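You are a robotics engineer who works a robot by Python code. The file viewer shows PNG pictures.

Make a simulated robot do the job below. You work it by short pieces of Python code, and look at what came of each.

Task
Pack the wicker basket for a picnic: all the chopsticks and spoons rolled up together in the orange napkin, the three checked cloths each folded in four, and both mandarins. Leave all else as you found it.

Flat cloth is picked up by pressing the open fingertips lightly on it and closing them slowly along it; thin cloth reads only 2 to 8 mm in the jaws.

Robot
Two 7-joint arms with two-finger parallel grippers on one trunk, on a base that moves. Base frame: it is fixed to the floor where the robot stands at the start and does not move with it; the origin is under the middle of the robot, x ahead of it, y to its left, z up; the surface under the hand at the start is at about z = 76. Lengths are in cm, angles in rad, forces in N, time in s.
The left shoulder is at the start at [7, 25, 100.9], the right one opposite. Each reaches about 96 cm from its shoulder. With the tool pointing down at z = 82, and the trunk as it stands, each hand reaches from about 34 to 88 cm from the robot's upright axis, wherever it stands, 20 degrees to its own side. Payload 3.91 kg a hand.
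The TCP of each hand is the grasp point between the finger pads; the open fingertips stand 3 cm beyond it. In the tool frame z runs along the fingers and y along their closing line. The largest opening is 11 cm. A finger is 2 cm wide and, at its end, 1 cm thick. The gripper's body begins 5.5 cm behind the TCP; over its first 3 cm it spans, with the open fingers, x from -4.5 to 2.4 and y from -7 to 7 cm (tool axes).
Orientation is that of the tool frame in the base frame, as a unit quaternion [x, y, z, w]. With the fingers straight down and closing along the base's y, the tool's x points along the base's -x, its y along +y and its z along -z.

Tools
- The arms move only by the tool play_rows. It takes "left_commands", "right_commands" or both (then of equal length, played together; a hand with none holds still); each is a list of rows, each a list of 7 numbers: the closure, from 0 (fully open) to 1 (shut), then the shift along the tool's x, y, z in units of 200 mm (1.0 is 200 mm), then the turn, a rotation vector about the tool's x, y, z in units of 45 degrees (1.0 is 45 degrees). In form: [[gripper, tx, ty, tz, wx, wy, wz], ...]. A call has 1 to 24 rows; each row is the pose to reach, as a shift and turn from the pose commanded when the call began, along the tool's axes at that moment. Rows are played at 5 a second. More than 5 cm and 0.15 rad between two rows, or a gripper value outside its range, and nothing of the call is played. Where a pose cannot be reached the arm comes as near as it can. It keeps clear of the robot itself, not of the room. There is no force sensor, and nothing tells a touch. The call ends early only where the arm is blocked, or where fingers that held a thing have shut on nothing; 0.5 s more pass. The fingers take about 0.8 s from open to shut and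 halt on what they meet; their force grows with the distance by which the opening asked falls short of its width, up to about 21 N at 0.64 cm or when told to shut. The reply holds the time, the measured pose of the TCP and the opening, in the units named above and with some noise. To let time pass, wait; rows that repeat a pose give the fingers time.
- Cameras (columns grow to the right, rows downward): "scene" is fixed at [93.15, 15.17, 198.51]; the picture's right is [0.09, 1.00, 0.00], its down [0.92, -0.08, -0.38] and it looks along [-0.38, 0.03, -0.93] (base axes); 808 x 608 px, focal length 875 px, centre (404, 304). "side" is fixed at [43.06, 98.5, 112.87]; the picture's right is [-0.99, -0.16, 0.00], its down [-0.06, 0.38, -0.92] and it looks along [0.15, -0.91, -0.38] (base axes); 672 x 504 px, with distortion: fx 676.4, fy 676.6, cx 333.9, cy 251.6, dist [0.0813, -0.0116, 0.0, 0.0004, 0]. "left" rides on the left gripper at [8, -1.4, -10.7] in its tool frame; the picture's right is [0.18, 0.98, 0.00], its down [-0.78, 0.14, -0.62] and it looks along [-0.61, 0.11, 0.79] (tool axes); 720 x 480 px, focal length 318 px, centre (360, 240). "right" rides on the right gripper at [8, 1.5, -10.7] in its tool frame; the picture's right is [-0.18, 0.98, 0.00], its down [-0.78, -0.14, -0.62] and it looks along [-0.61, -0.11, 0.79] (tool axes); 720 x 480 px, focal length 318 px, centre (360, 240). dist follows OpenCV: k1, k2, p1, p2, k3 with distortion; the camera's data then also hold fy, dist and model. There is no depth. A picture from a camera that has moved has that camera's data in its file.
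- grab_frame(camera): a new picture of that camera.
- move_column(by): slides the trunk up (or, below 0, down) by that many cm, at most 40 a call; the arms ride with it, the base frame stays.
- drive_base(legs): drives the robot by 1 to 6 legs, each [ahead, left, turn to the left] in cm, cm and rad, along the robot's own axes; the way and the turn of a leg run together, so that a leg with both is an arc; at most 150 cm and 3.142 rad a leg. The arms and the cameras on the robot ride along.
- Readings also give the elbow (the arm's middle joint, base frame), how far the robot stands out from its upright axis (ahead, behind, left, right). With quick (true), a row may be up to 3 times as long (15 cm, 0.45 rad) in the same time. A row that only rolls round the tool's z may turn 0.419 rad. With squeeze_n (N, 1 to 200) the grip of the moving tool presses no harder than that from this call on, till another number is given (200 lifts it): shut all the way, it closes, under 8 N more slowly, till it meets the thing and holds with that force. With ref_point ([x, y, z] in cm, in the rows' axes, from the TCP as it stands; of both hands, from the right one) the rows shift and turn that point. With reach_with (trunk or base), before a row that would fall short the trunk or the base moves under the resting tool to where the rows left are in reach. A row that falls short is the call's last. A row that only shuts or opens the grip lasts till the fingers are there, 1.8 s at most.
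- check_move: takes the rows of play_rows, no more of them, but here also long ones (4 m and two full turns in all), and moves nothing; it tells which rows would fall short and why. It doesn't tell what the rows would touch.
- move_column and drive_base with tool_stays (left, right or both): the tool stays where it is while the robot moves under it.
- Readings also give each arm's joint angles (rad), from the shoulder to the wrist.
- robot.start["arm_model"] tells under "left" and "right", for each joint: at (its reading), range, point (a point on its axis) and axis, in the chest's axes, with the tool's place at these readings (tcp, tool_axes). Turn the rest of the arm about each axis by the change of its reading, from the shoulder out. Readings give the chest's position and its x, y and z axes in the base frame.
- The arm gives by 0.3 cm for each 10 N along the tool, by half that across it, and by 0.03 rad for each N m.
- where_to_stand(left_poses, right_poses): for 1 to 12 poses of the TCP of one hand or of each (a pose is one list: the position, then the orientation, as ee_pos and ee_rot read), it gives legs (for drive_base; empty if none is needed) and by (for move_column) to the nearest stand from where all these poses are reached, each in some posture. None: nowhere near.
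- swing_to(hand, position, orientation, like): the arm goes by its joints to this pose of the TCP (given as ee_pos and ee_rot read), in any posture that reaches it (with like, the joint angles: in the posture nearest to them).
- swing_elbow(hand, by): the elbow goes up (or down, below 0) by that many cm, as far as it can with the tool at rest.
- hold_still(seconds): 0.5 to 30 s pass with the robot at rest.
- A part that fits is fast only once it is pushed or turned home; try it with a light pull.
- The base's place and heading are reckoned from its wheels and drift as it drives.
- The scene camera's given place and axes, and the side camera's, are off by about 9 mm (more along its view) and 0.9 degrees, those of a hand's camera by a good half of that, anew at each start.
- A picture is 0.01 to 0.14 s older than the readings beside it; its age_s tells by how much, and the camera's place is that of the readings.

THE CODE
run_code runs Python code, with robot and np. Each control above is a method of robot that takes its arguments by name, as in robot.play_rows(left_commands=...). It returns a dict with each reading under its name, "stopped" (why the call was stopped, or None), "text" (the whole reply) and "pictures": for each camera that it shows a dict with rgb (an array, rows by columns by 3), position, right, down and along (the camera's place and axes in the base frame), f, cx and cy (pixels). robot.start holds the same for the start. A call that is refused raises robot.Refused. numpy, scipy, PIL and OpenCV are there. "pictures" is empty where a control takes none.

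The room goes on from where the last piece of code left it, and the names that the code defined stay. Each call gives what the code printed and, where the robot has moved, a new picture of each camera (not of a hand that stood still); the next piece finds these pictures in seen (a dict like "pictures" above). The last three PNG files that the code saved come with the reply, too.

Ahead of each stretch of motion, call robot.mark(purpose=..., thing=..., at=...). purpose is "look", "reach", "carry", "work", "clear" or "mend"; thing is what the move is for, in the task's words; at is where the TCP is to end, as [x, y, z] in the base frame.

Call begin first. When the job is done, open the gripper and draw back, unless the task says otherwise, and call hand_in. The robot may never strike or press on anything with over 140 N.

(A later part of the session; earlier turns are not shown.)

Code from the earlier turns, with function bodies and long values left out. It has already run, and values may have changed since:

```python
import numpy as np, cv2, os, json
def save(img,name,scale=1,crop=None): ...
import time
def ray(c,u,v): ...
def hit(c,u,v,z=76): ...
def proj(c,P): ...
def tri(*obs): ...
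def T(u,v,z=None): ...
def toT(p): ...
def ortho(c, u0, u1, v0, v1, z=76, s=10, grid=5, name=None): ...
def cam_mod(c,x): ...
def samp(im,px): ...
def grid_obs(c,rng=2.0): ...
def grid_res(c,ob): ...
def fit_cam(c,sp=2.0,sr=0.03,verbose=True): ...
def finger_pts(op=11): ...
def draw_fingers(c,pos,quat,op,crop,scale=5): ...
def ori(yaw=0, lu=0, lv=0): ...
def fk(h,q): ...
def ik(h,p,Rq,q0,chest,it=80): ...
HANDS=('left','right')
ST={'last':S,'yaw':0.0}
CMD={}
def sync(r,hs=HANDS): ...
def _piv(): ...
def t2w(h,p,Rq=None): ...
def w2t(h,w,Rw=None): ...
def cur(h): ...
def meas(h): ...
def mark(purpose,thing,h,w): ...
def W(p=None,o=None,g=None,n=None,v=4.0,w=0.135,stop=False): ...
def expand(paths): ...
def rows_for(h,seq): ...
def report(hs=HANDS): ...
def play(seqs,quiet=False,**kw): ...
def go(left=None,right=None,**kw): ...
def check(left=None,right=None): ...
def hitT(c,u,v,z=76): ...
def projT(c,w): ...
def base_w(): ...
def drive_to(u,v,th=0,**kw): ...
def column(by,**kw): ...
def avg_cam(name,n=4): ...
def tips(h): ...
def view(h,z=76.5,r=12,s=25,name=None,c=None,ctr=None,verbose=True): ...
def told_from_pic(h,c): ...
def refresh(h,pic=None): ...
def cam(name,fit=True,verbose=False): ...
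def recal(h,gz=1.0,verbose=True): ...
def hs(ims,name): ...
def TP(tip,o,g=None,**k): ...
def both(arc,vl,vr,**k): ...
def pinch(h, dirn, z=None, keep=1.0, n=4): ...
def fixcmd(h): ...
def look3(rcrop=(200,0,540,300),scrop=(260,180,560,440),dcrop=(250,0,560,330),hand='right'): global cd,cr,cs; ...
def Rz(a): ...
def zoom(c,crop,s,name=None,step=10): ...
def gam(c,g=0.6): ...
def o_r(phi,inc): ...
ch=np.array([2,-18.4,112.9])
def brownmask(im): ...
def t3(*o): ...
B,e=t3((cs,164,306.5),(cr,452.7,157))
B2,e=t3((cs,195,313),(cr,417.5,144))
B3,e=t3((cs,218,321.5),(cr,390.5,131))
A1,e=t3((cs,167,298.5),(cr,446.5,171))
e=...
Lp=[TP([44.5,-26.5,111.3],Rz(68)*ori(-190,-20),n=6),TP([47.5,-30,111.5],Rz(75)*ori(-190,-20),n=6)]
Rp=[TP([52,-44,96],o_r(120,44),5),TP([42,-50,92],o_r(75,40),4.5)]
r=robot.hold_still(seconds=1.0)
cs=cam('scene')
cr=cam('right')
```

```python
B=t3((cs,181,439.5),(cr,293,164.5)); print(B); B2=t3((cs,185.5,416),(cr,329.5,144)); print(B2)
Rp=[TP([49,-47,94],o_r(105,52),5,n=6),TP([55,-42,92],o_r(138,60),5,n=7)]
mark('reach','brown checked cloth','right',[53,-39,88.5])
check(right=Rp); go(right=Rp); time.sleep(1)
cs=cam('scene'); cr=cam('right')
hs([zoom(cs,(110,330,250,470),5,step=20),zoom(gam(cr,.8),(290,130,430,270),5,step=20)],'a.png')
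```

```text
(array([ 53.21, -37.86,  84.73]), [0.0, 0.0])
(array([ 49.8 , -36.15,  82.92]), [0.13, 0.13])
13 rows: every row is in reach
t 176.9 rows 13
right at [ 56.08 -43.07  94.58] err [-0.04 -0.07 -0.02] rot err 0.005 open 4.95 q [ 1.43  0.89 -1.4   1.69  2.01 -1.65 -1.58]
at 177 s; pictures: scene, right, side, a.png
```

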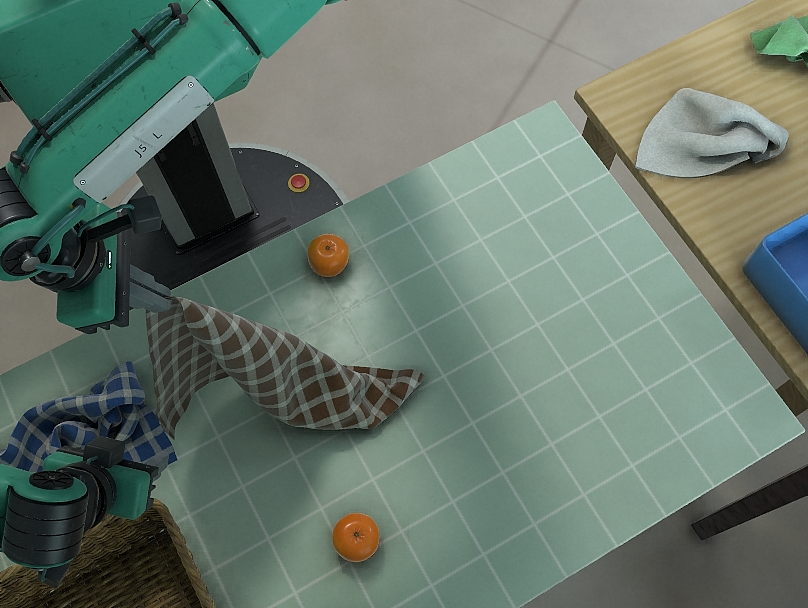

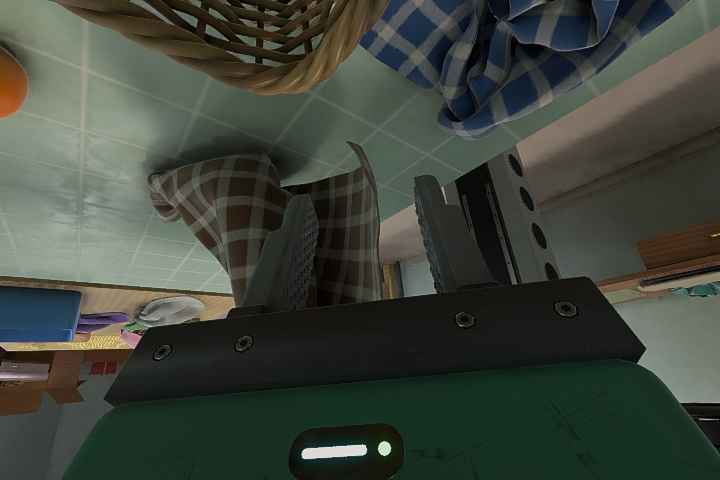

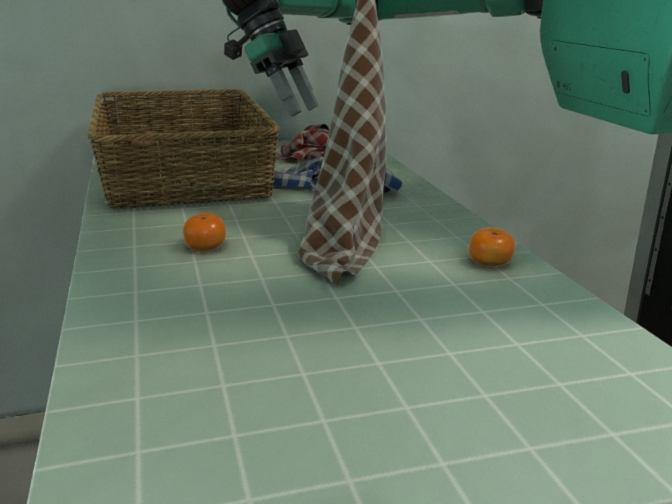

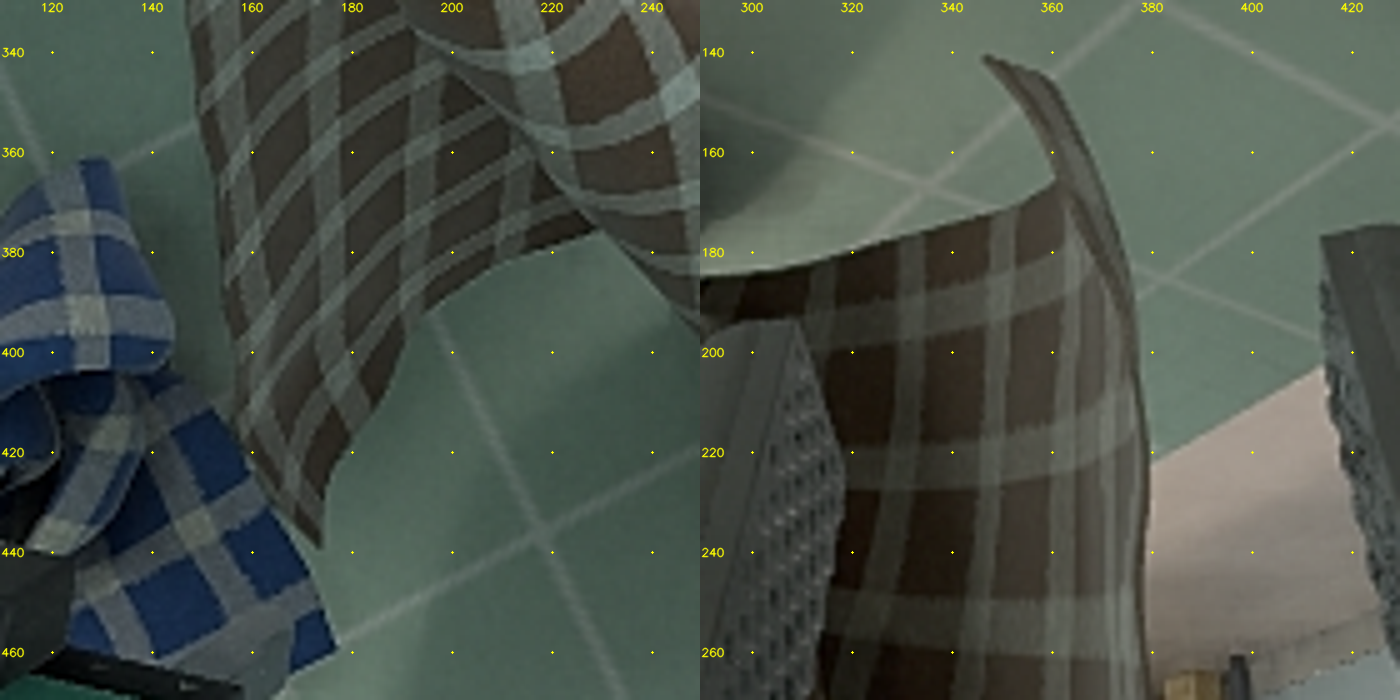

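```python
cr=recal('right')
B,e=t3((cs,174,439.5),(cr,346,140.5)); print(B,e)
e1=np.array([np.cos(np.radians(148))*0.9,np.sin(np.radians(148))*0.9,-0.43]); e2=np.array([-0.37,0.22,0.9])
tg=B+2.2*e1+1.0*e2; print(tg)
Rp=[TP(tg-o_r(140,60).apply([0,0,3.2]),o_r(140,60),4.6,n=2),TP(tg,o_r(140,60),3.4,n=3)]
go(right=Rp)
cs=cam('scene'); cr=cam('right')
hs([zoom(cs,(110,350,250,490),5,step=20),zoom(gam(cr,.8),(290,110,430,250),5,step=20)],'a.png')
```

```text
n 207 med 0.08 dpos(T) [-0.12 -0.21  0.24] drot deg [-0.4  -0.83 -0.14]
right tcp by grid [ 55.92 -43.17  94.8 ] minus believed [-0.02 -0.23  0.04]
[ 52.77 -38.66  84.8 ] [0.01, 0.01]
[ 50.72 -37.39  84.75]
t 178.4 rows 5
right at [ 51.8  -38.42  87.31] err [-0.07 -0.07 -0.03] rot err 0.004 open 3.37 q [ 1.32  0.85 -1.47  1.82  1.91 -1.49 -1.51]
at 178 s; pictures: scene, right, side, a.png
```

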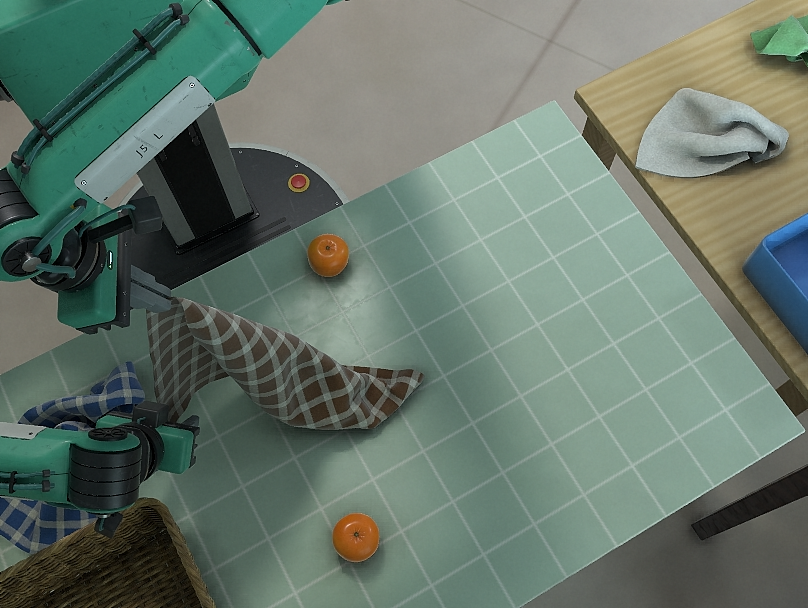

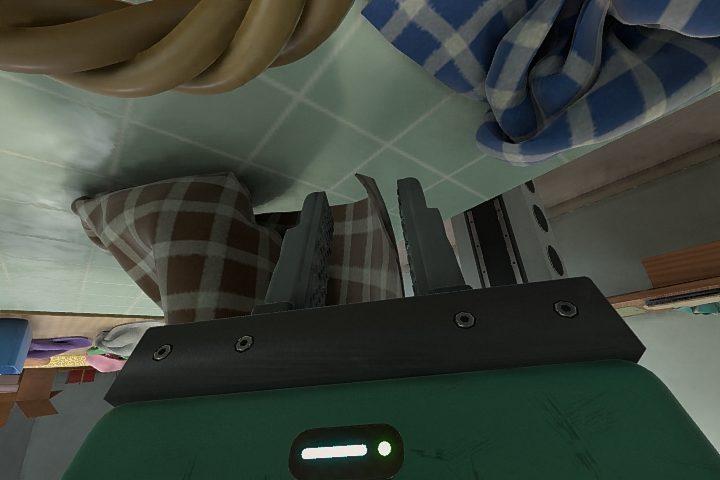

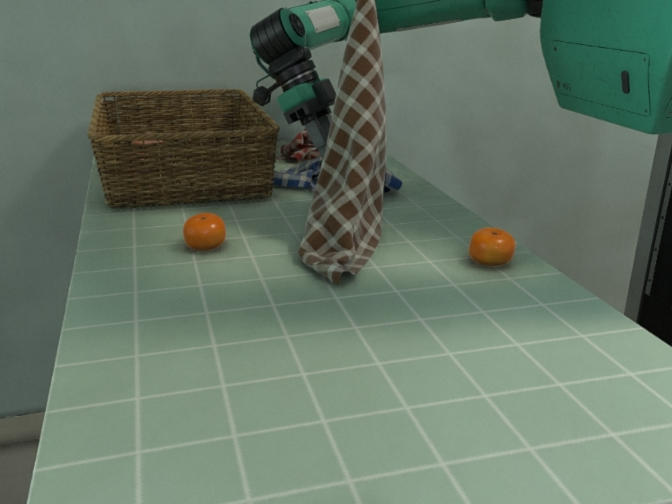

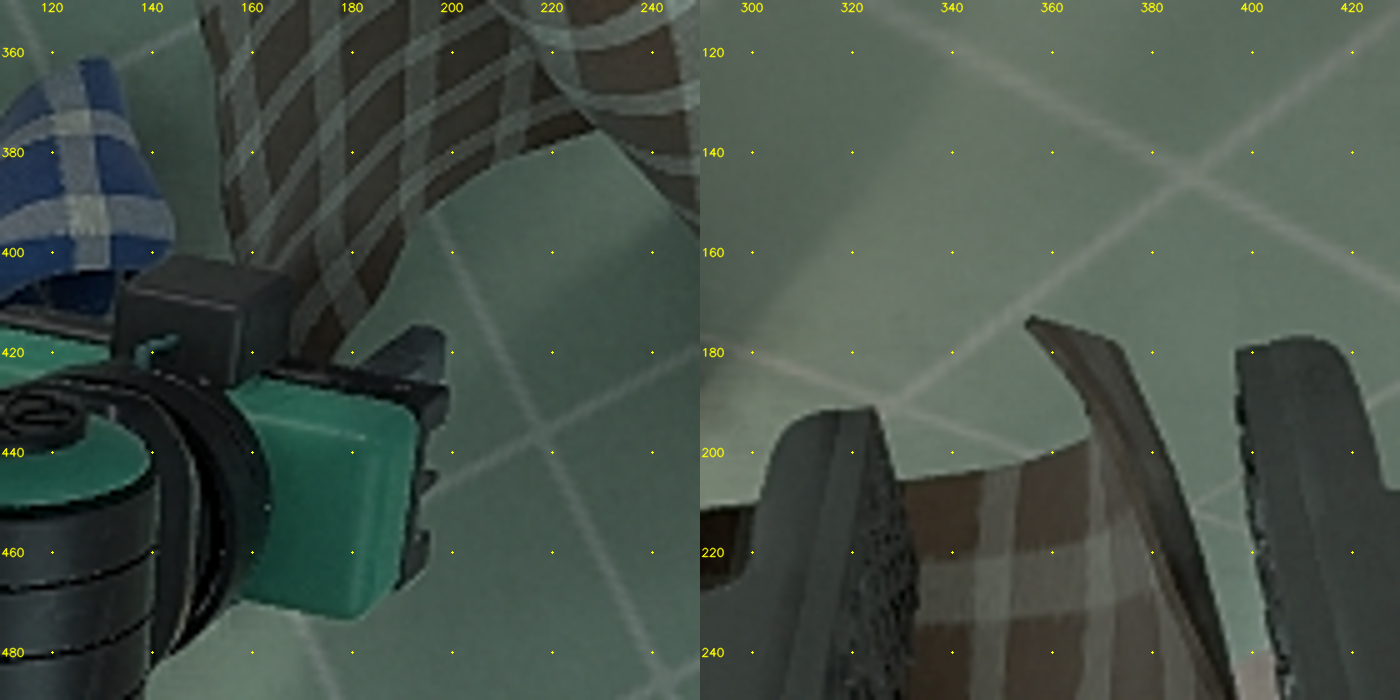

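```python
mark('work','brown checked cloth','right',cur('right')[0])
go(right=[W(g=0,n=3)])
def tipof(h): p,o=cur(h); return p+o.apply([0,0,3.0])
print(tipof('left'),tipof('right'),np.linalg.norm(tipof('left')-tipof('right')))
Lp=[TP([48,-20,113],ori(-108,-10,-8)),TP([48,-7,116],ori(-98,-20,8)),TP([47,5.6,121],ori(-90,-30,20))]
Rp=[TP([50.5,-35.5,92],o_r(122,65)),TP([49,-30.5,104],ori(102,-14,-12)),TP([47,-21.6,121],ori(90,-30,-5))]
for a,b in zip(Lp,Rp): print(np.linalg.norm(a['p']+a['o'].apply([0,0,3])-b['p']-b['o'].apply([0,0,3])))
check(Lp,Rp)
```

```text
t 189.0 rows 3
right at [ 51.84 -38.48  87.38] err [-0.03 -0.12  0.04] rot err 0.005 open 0.23 q [ 1.32  0.85 -1.47  1.82  1.92 -1.49 -1.52]
[ 47.5 -30.  111.5] [ 50.72 -37.39  84.75] 27.93695214830933
26.220221204253797
26.405491853021786
27.2
13 rows: every row is in reach
at 189 s; pictures: scene, right, side
```

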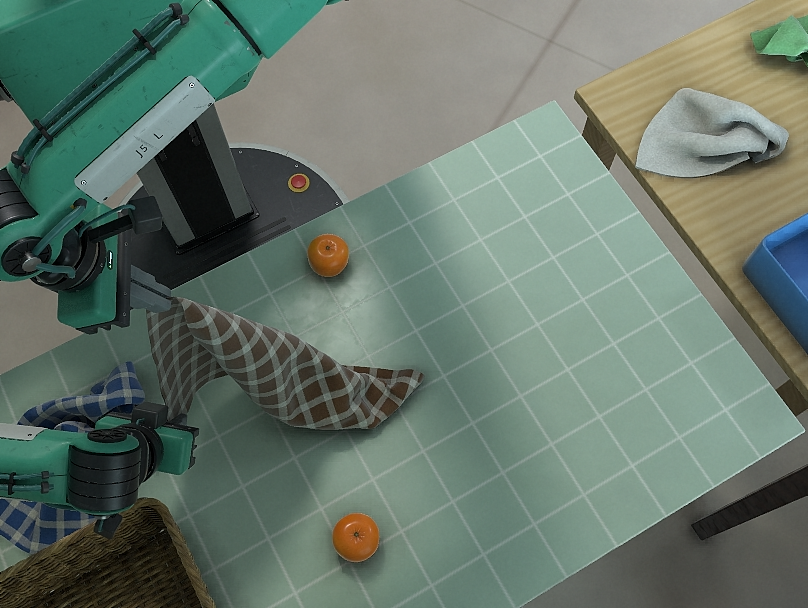

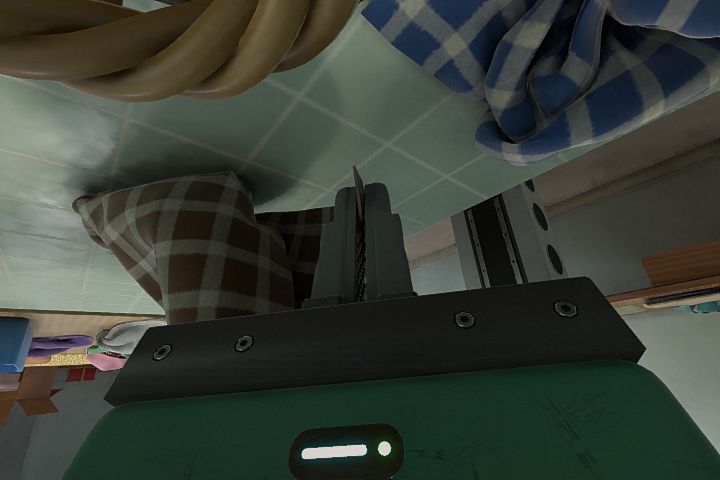

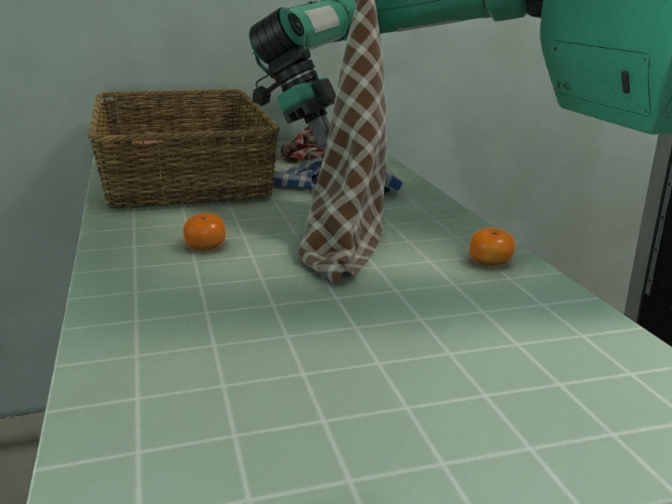

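```python
for w in Lp+Rp: w['v']=3.0
Lp[-1]['n']=9
mark('work','brown checked cloth','right',Rp[-1]['p'])
go(Lp,Rp)
cs=cam('scene'); cd=cam('side')
```

```text
t 193.8 rows 18
left at [ 45.56   6.87 123.41] err [-0.03  0.25 -0.03] rot err 0.002 open 0.23 q [ 2.63  1.19 -1.91  2.19  2.02 -1.31 -0.62]
right at [ 45.52 -21.78 123.5 ] err [ 0.02  0.08 -0.08] rot err 0.006 open 0.23 q [ 2.12  0.43 -1.3   2.05  1.71 -1.72  0.06]
at 194 s; pictures: scene, right, left, side
```

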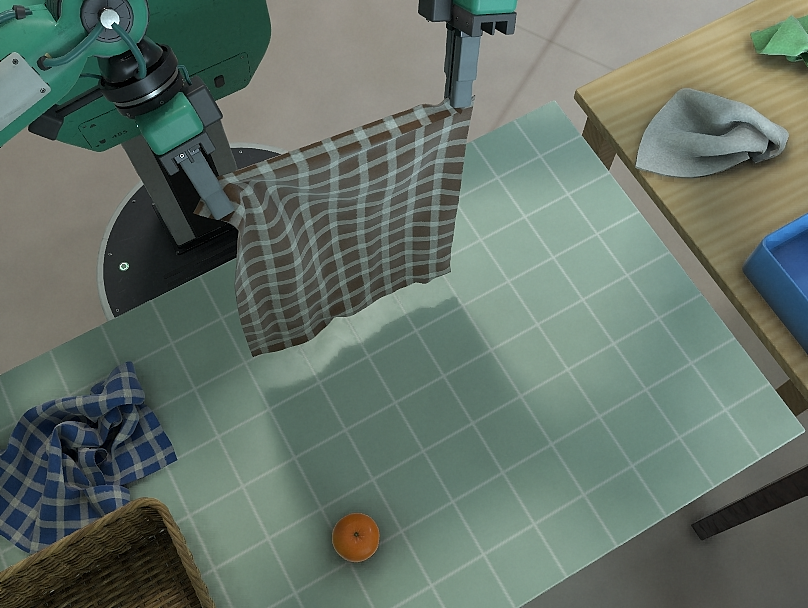

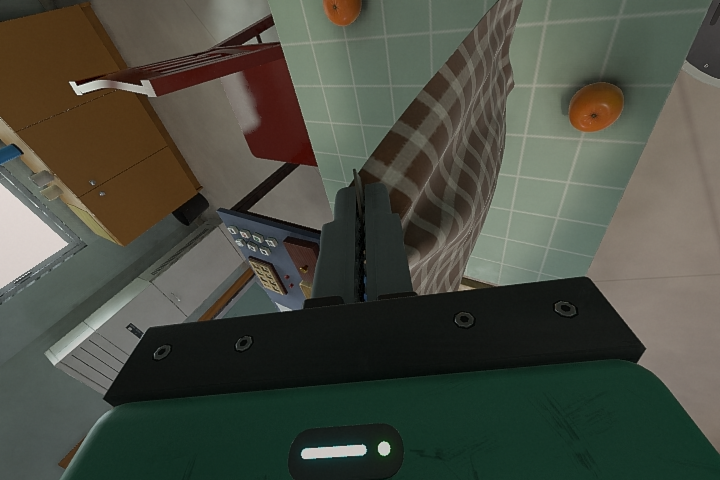

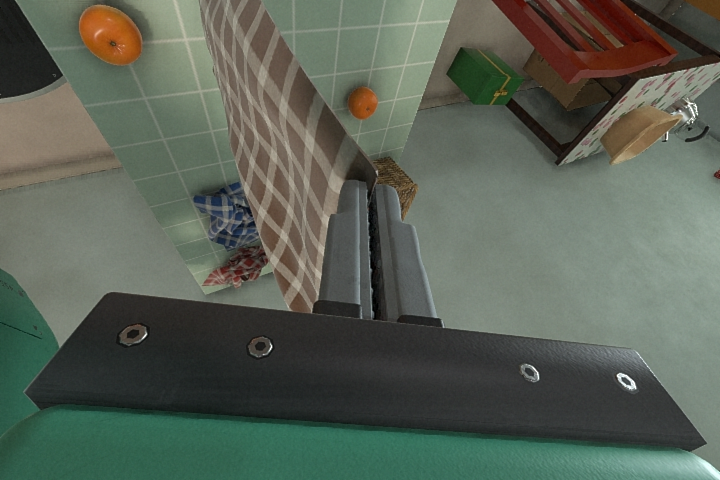

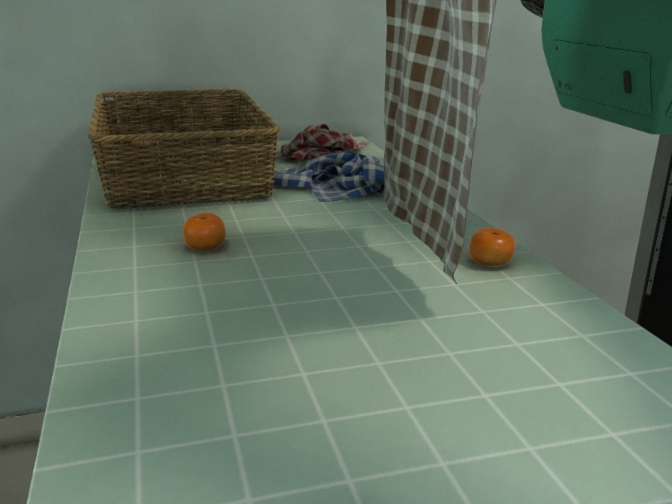

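```python
cs=cam('scene'); cd=cam('side')
zoom(cs,(180,80,490,370),4,'a.png',step=20)
zoom(cd,(370,150,500,300),6,'b.png',step=10);
```

```text
at 196 s; pictures: a.png, b.png
```

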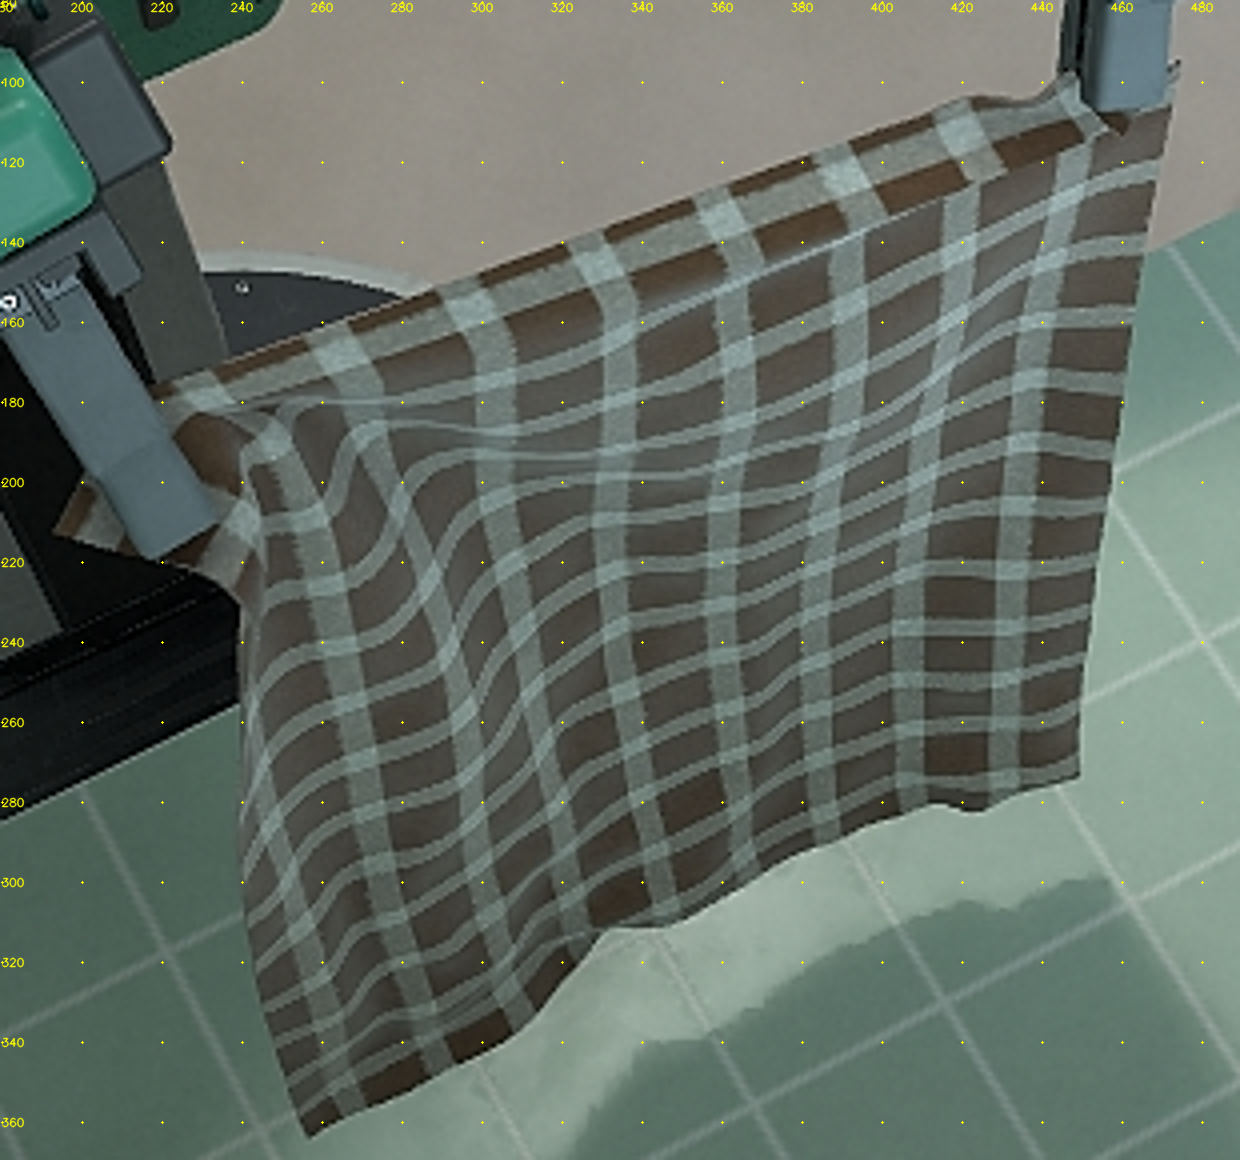

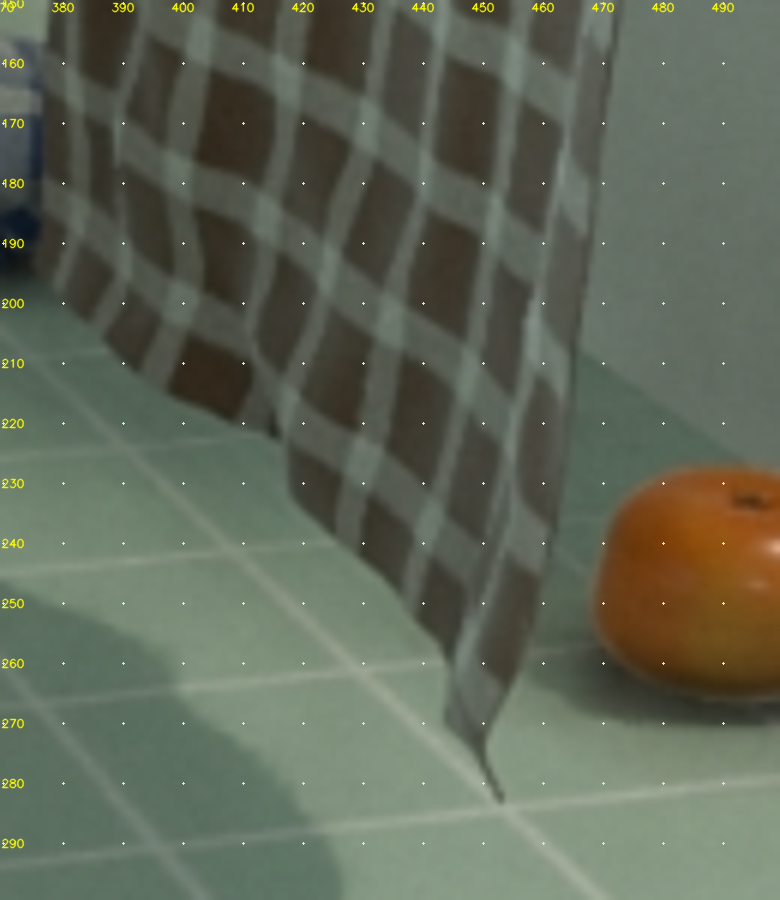

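```python
D,e=t3((cs,449.5,273.5),(cd,453,283)); print('D',D,e)
C,e=t3((cs,256.5,363.5),(cd,375.5,192)); print('C',C,e, np.linalg.norm(C-D))
print(tipof('left'),tipof('right'))
def pair(arc,vl,vr,lvl,lvr):
    L=[];Rr=[]
    for a in arc:
        u,z,lu=a[:3]; n=a[3] if len(a)>3 else None; g=a[4] if len(a)>4 else None
        L.append(TP([u,vl,z],ori(-90,lu,lvl),g,n=n)); Rr.append(TP([u,vr,z],ori(90,lu,lvr),g,n=n))
    return L,Rr
Lp,Rp=pair([(48,118,-30,3),(55,112,-30,3),(62,104,-30,3),(66,98,-30,2),(63,94,-30,2),(55,88,-35,3),(47,79,-40,3)],5.8,-21.9,12,20)
check(Lp,Rp)
```

```text
D [48.44  6.38 80.23] [0.01, 0.01]
C [ 47.6  -24.55  82.18] [0.05, 0.05] 31.00108990389038
[ 47.    5.6 121. ] [ 47.  -21.6 121. ]
21 rows: every row is in reach
at 196 s; pictures: scene, side
```

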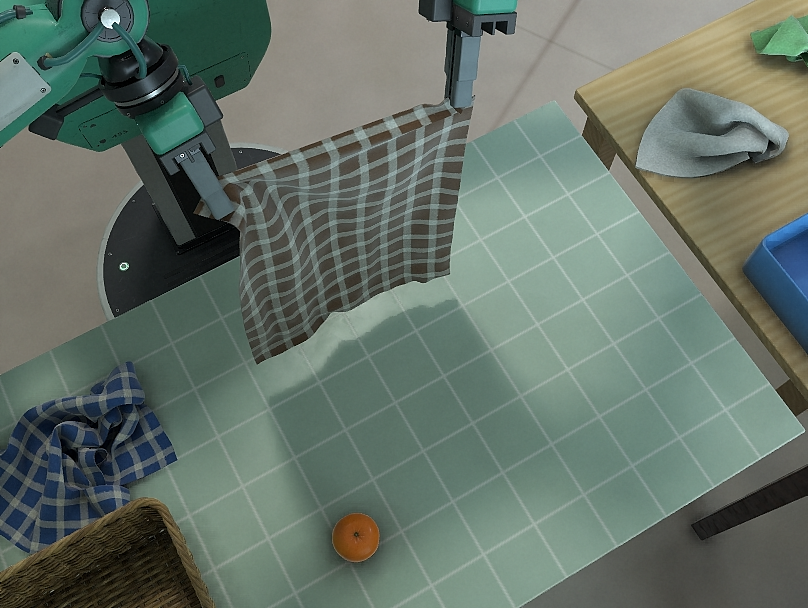

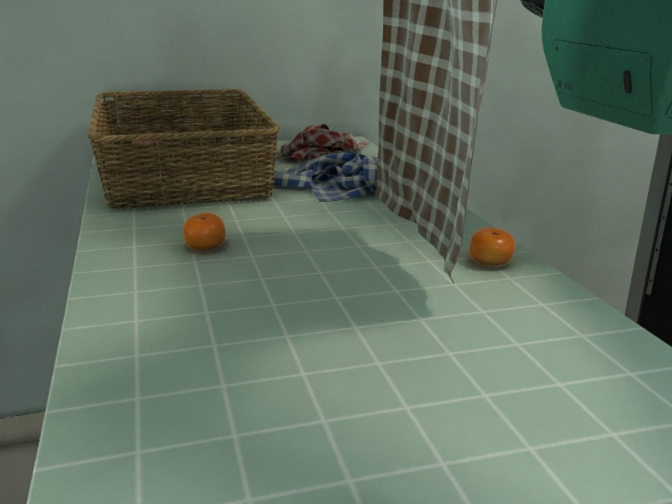

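```python
def hand_pts(h,g):
    s=1 if h=='right' else -1
    P=[[x,y*(g/2+1),3] for x in (1,-1) for y in (1,-1)]+[[x,y*6.8,z] for x in (2.4,-2.4) for y in (1,-1) for z in (-5.5,-11)]
    P+=[[-4.5,y*2,z] for y in (1,-1) for z in (-5.5,-10)]+[[x,s*1.5+y,z] for x,z in ((9.3,-10),(11.3,-12.6),(6.9,-11.8)) for y in (1.8,-1.8)]
    P+=[[5.7*np.cos(a),5.7*np.sin(a),z] for a in np.arange(0,6.28,.785) for z in (-17,-21)]
    return np.array(P,float)
MAND=[np.array([35.4,-7.0,78.3]),np.array([74.5,-23.6,78.3])]
def clear(left=None,right=None):
    seqs=expand({h:p for h,p in (('left',left),('right',right)) if p})
    for h,s in seqs.items():
        zt=zb=dm=db=99
        for p,o,g in s:
            P=p+o.apply(hand_pts(h,g)); zt=min(zt,P[:4,2].min()-76); zb=min(zb,P[4:,2].min()-76)
            for m in MAND: dm=min(dm,np.linalg.norm(P-m,axis=1).min()-3.2)
            # basket wall shell
            du=abs(P[:,0]-74.3); dv=abs(P[:,1]+64.1); f=np.clip((P[:,2]-76)/12,0,1)
            a=du-(13.8+1.4*f); b=dv-(18.6+1.5*f)
            d2=np.abs(np.where((a>0)&(b>0),np.hypot(a,b),np.maximum(a,b))); d=np.hypot(d2,np.clip(P[:,2]-87.7,0,None))-0.7
            db=min(db,d.min())
        print(h,'tips over table %.1f body %.1f mandarin %.1f basket %.1f'%(zt,zb,dm,db))
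Lp,Rp=pair([(45,119.3,-30,4),(47,116.2,-30,2),(53.5,110.5,-28,3),(60,104.3,-26,3),(64.5,99,-25,2),(64.5,95.5,-26,2),(59.5,94,-29,2),(54,89.7,-34,2),(50.3,84.5,-39,2),(48.8,81,-42,2)],5.8,-21.9,15,24)
check(Lp,Rp); clear(Lp,Rp)
mark('work','brown checked cloth','right',Rp[-1]['p'])
go(Lp,Rp)
cs=cam('scene'); cl=cam('left',verbose=True); cr=cam('right',verbose=True)
ortho(cs,36,74,-32,14,z=76.3,s=26,grid=2,name='a.png');
```

```text
24 rows: every row is in reach
left tips over table 4.1 body 6.1 mandarin 10.5 basket 48.4
right tips over table 4.0 body 5.5 mandarin 6.7 basket 21.1
t 202.0 rows 24
left at [46.96  6.64 83.11] err [ 0.1   0.06 -0.05] rot err 0.004 open 0.23 q [ 1.55  1.25 -2.15  2.43  0.27 -0.84  0.06]
right at [ 47.03 -20.74  83.  ] err [ 0.07 -0.06 -0.03] rot err 0.007 open 0.23 q [ 1.82 -0.15 -2.25  2.03  1.17 -1.6   0.83]
n 130 med 0.13 dpos(T) [0.2  0.29 0.08] drot deg [-0.22  0.56 -0.45]
left tcp by grid [46.98  6.79 83.19] minus believed [0.08 0.23 0.06]
n 123 med 0.25 dpos(T) [-0.68  0.9  -0.08] drot deg [ 0.38 -0.68  0.45]
right tcp by grid [ 46.47 -19.61  83.08] minus believed [-0.6   1.04  0.06]
at 202 s; pictures: scene, right, left, side, a.png
```

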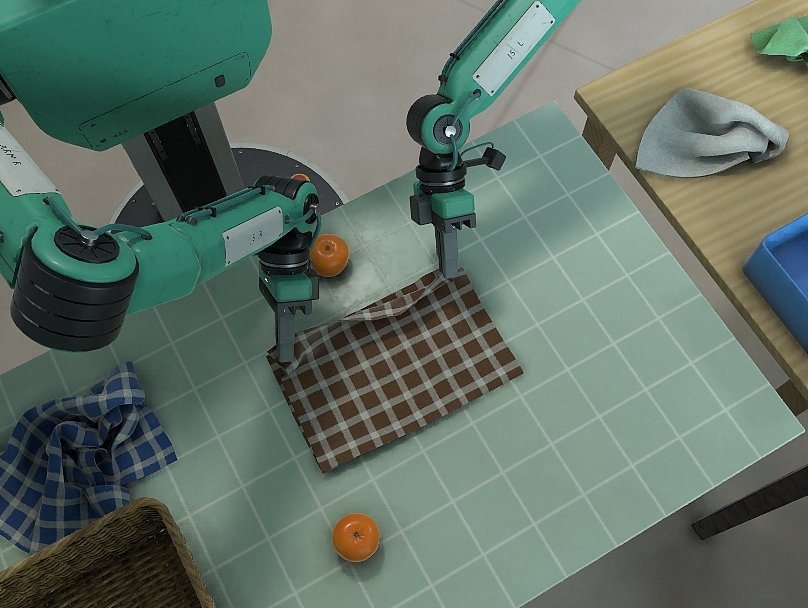

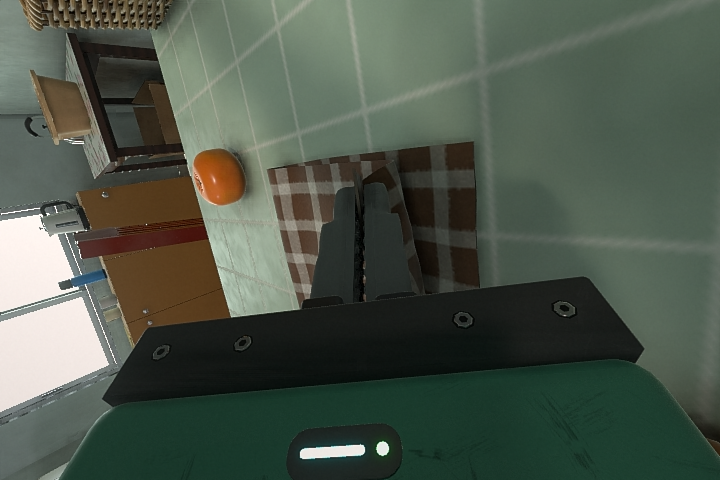

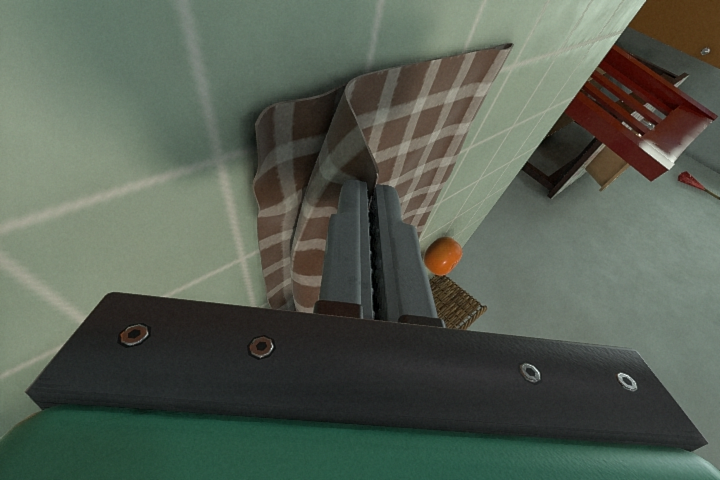

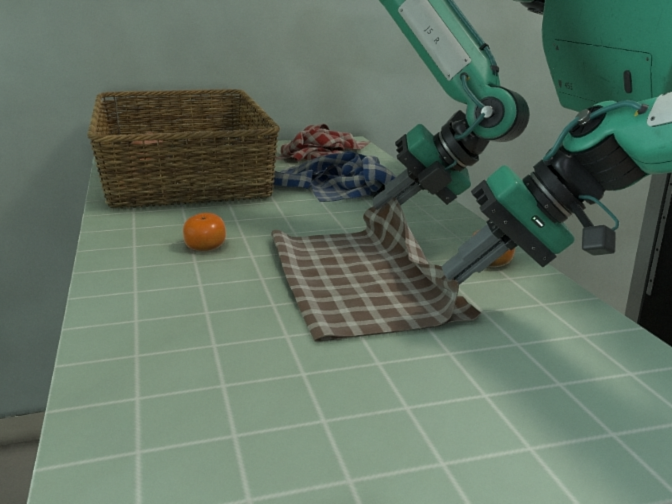

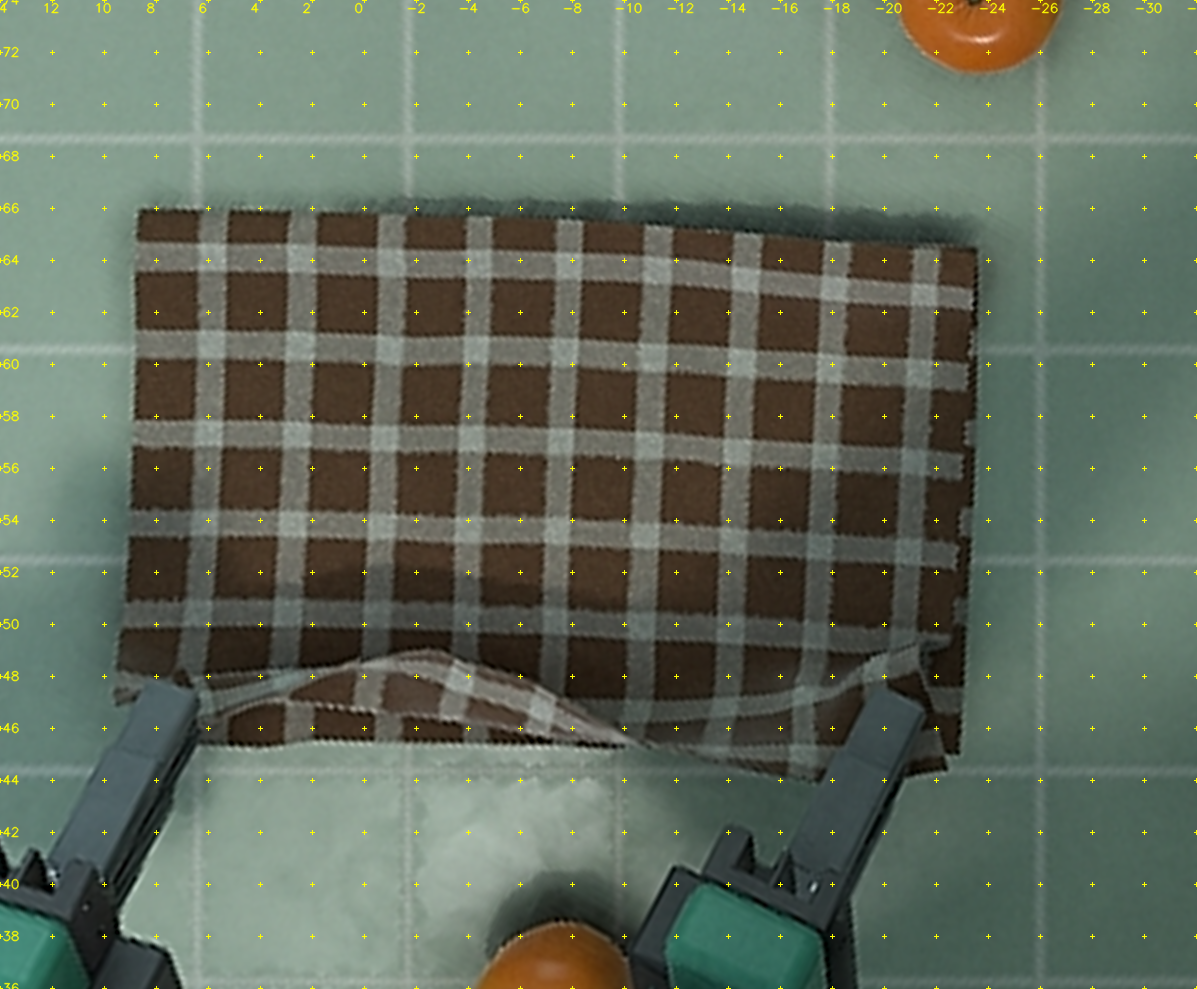

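```python
recal('left',verbose=False); recal('right',verbose=False)
def pair2(arc,vl,vr,lvl,lvr):
    L=[];Rr=[]
    for a in arc:
        u,z,lu,n=a[:4]; dz=a[4] if len(a)>4 else 0; du=a[5] if len(a)>5 else 0
        L.append(TP([u,vl,z],ori(-90,lu,lvl),n=n)); Rr.append(TP([u+du,vr,z+dz],ori(90,lu,lvr),n=n))
    return L,Rr
Lp,Rp=pair2([(52,88.5,-37,2),(58,94.5,-30,3),(65,96.3,-26,2),(67.6,93.7,-25,2,-0.9),(62,92.2,-28,2,-0.7),(55.5,88,-33,2,-0.5),(51,83,-39,2,-0.3,-0.3),(48.6,79.3,-43,3,0,-0.4)],6.0,-21.7,15,22)
check(Lp,Rp); clear(Lp,Rp)
mark('mend','brown checked cloth','right',Rp[-1]['p'])
go(Lp,Rp)
cs=cam('scene'); cl=cam('left',verbose=True); cr=cam('right',verbose=True)
ortho(cs,36,74,-32,14,z=76.4,s=26,grid=2,name='a.png');
```

```text
19 rows: every row is in reach
left tips over table 2.4 body 4.2 mandarin 10.2 basket 48.4
right tips over table 2.3 body 3.8 mandarin 5.7 basket 20.8
t 206.3 rows 19
left at [46.66  6.78 81.31] err [ 0.04  0.01 -0.11] rot err 0.001 open 0.23 q [ 1.45  1.24 -2.11  2.42  0.17 -0.85  0.1 ]
right at [ 46.38 -20.69  81.26] err [ 0.08 -0.11 -0.08] rot err 0.004 open 0.23 q [ 1.79 -0.13 -2.29  2.05  1.09 -1.59  0.87]
n 108 med 0.2 dpos(T) [0.1  0.07 0.  ] drot deg [-0.21  0.54 -0.4 ]
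left tcp by grid [46.6   6.68 81.34] minus believed [-0.01  0.01 -0.03]
n 127 med 0.42 dpos(T) [-0.19 -0.16 -0.02] drot deg [ 0.49 -0.58  0.5 ]
right tcp by grid [ 46.27 -20.59  81.38] minus believed [-0.13  0.01  0.12]
at 206 s; pictures: scene, right, left, side, a.png
```

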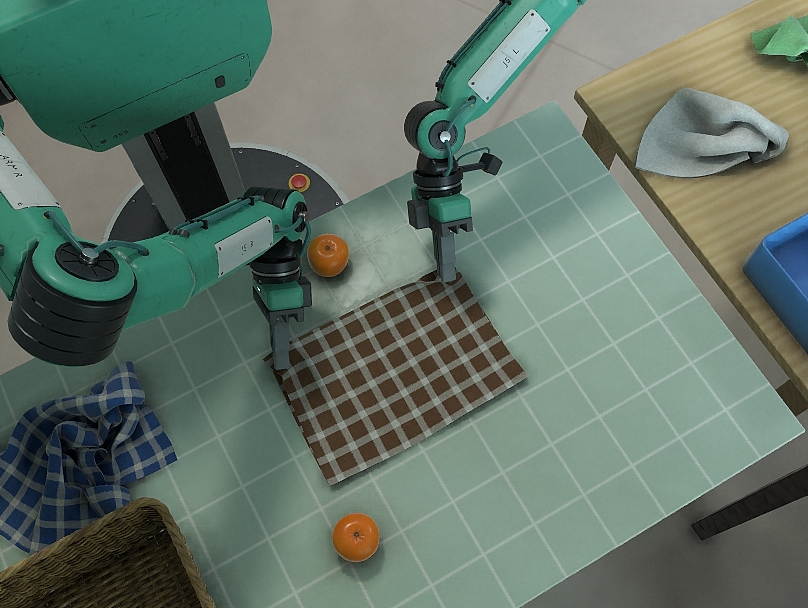

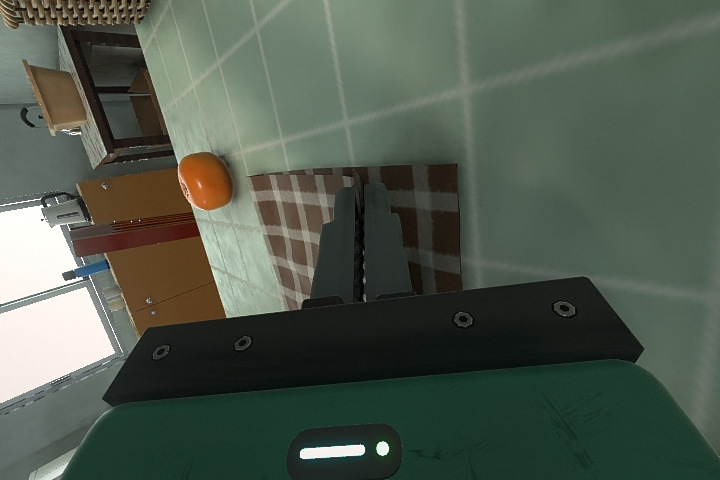

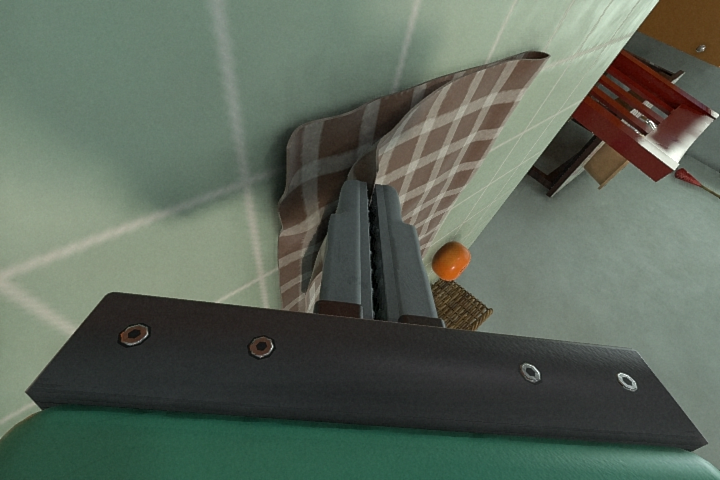

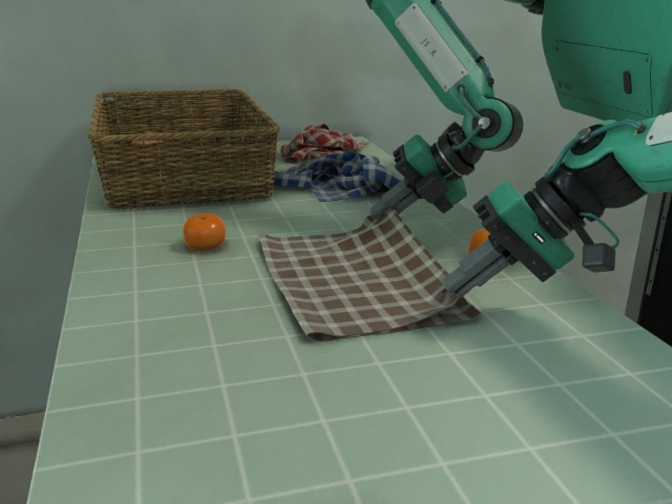

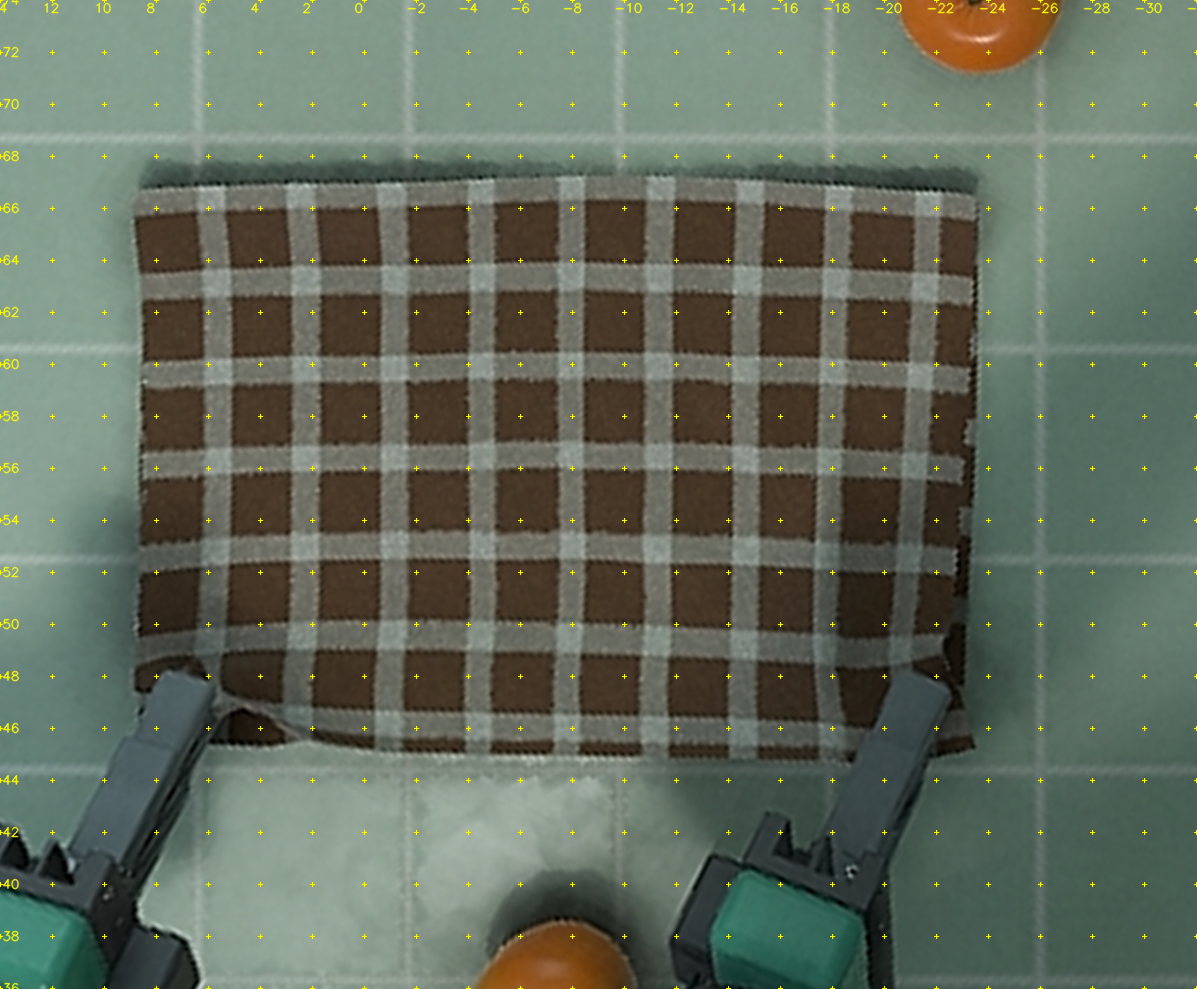

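```python
Lp,Rp=pair2([(48.1,78.3,-43,1,0,-0.3)],6.0,-21.7,15,22); clear(Lp,Rp); go(Lp,Rp,quiet=True)
for h in HANDS: CMD[h][2]=0.3
mark('clear','brown checked cloth','right',[46,-22,87])
Lp=[TP([48.0,6.0,78.9],ori(-90,-43,15),2.4,n=2),TP([44.5,6.6,80.5],ori(-90,-38,13),3.0,n=2),TP([45,6,86],ori(-100,-22,8),3.2,n=2)]
Rp=[TP([47.7,-21.7,78.9],ori(90,-43,22),2.4,n=2),TP([44,-21.7,80.7],ori(90,-38,18),3.0,n=2),TP([45,-22.5,86],ori(78,-22,10),3.2,n=2)]
clear(Lp,Rp); go(Lp,Rp)
cs=avg_cam('scene',5); ortho(cs,38,72,-30,14,z=76.4,s=28,grid=2,name='a.png'); save(cam('side')['rgb'],'b.png',4,(230,190,520,360))
```

```text
left tips over table 1.4 body 3.2 mandarin 9.9 basket 50.0
right tips over table 1.3 body 2.8 mandarin 5.2 basket 24.7
left tips over table 1.2 body 3.5 mandarin 10.0 basket 49.1
right tips over table 1.1 body 3.1 mandarin 5.4 basket 22.8
t 209.2 rows 7
left at [42.89  7.28 82.7 ] err [-0.99  0.87 -6.05] rot err 0.306 open 3.04 q [ 1.51  1.3  -2.15  2.51  0.31 -0.92  0.02]
right at [ 42.89 -21.21  84.84] err [-1.01  0.77 -3.9 ] rot err 0.224 open 3.04 q [ 1.83  0.01 -2.16  2.2   1.15 -1.51  0.83]
at 209 s; pictures: scene, right, left, side, a.png, b.png
```

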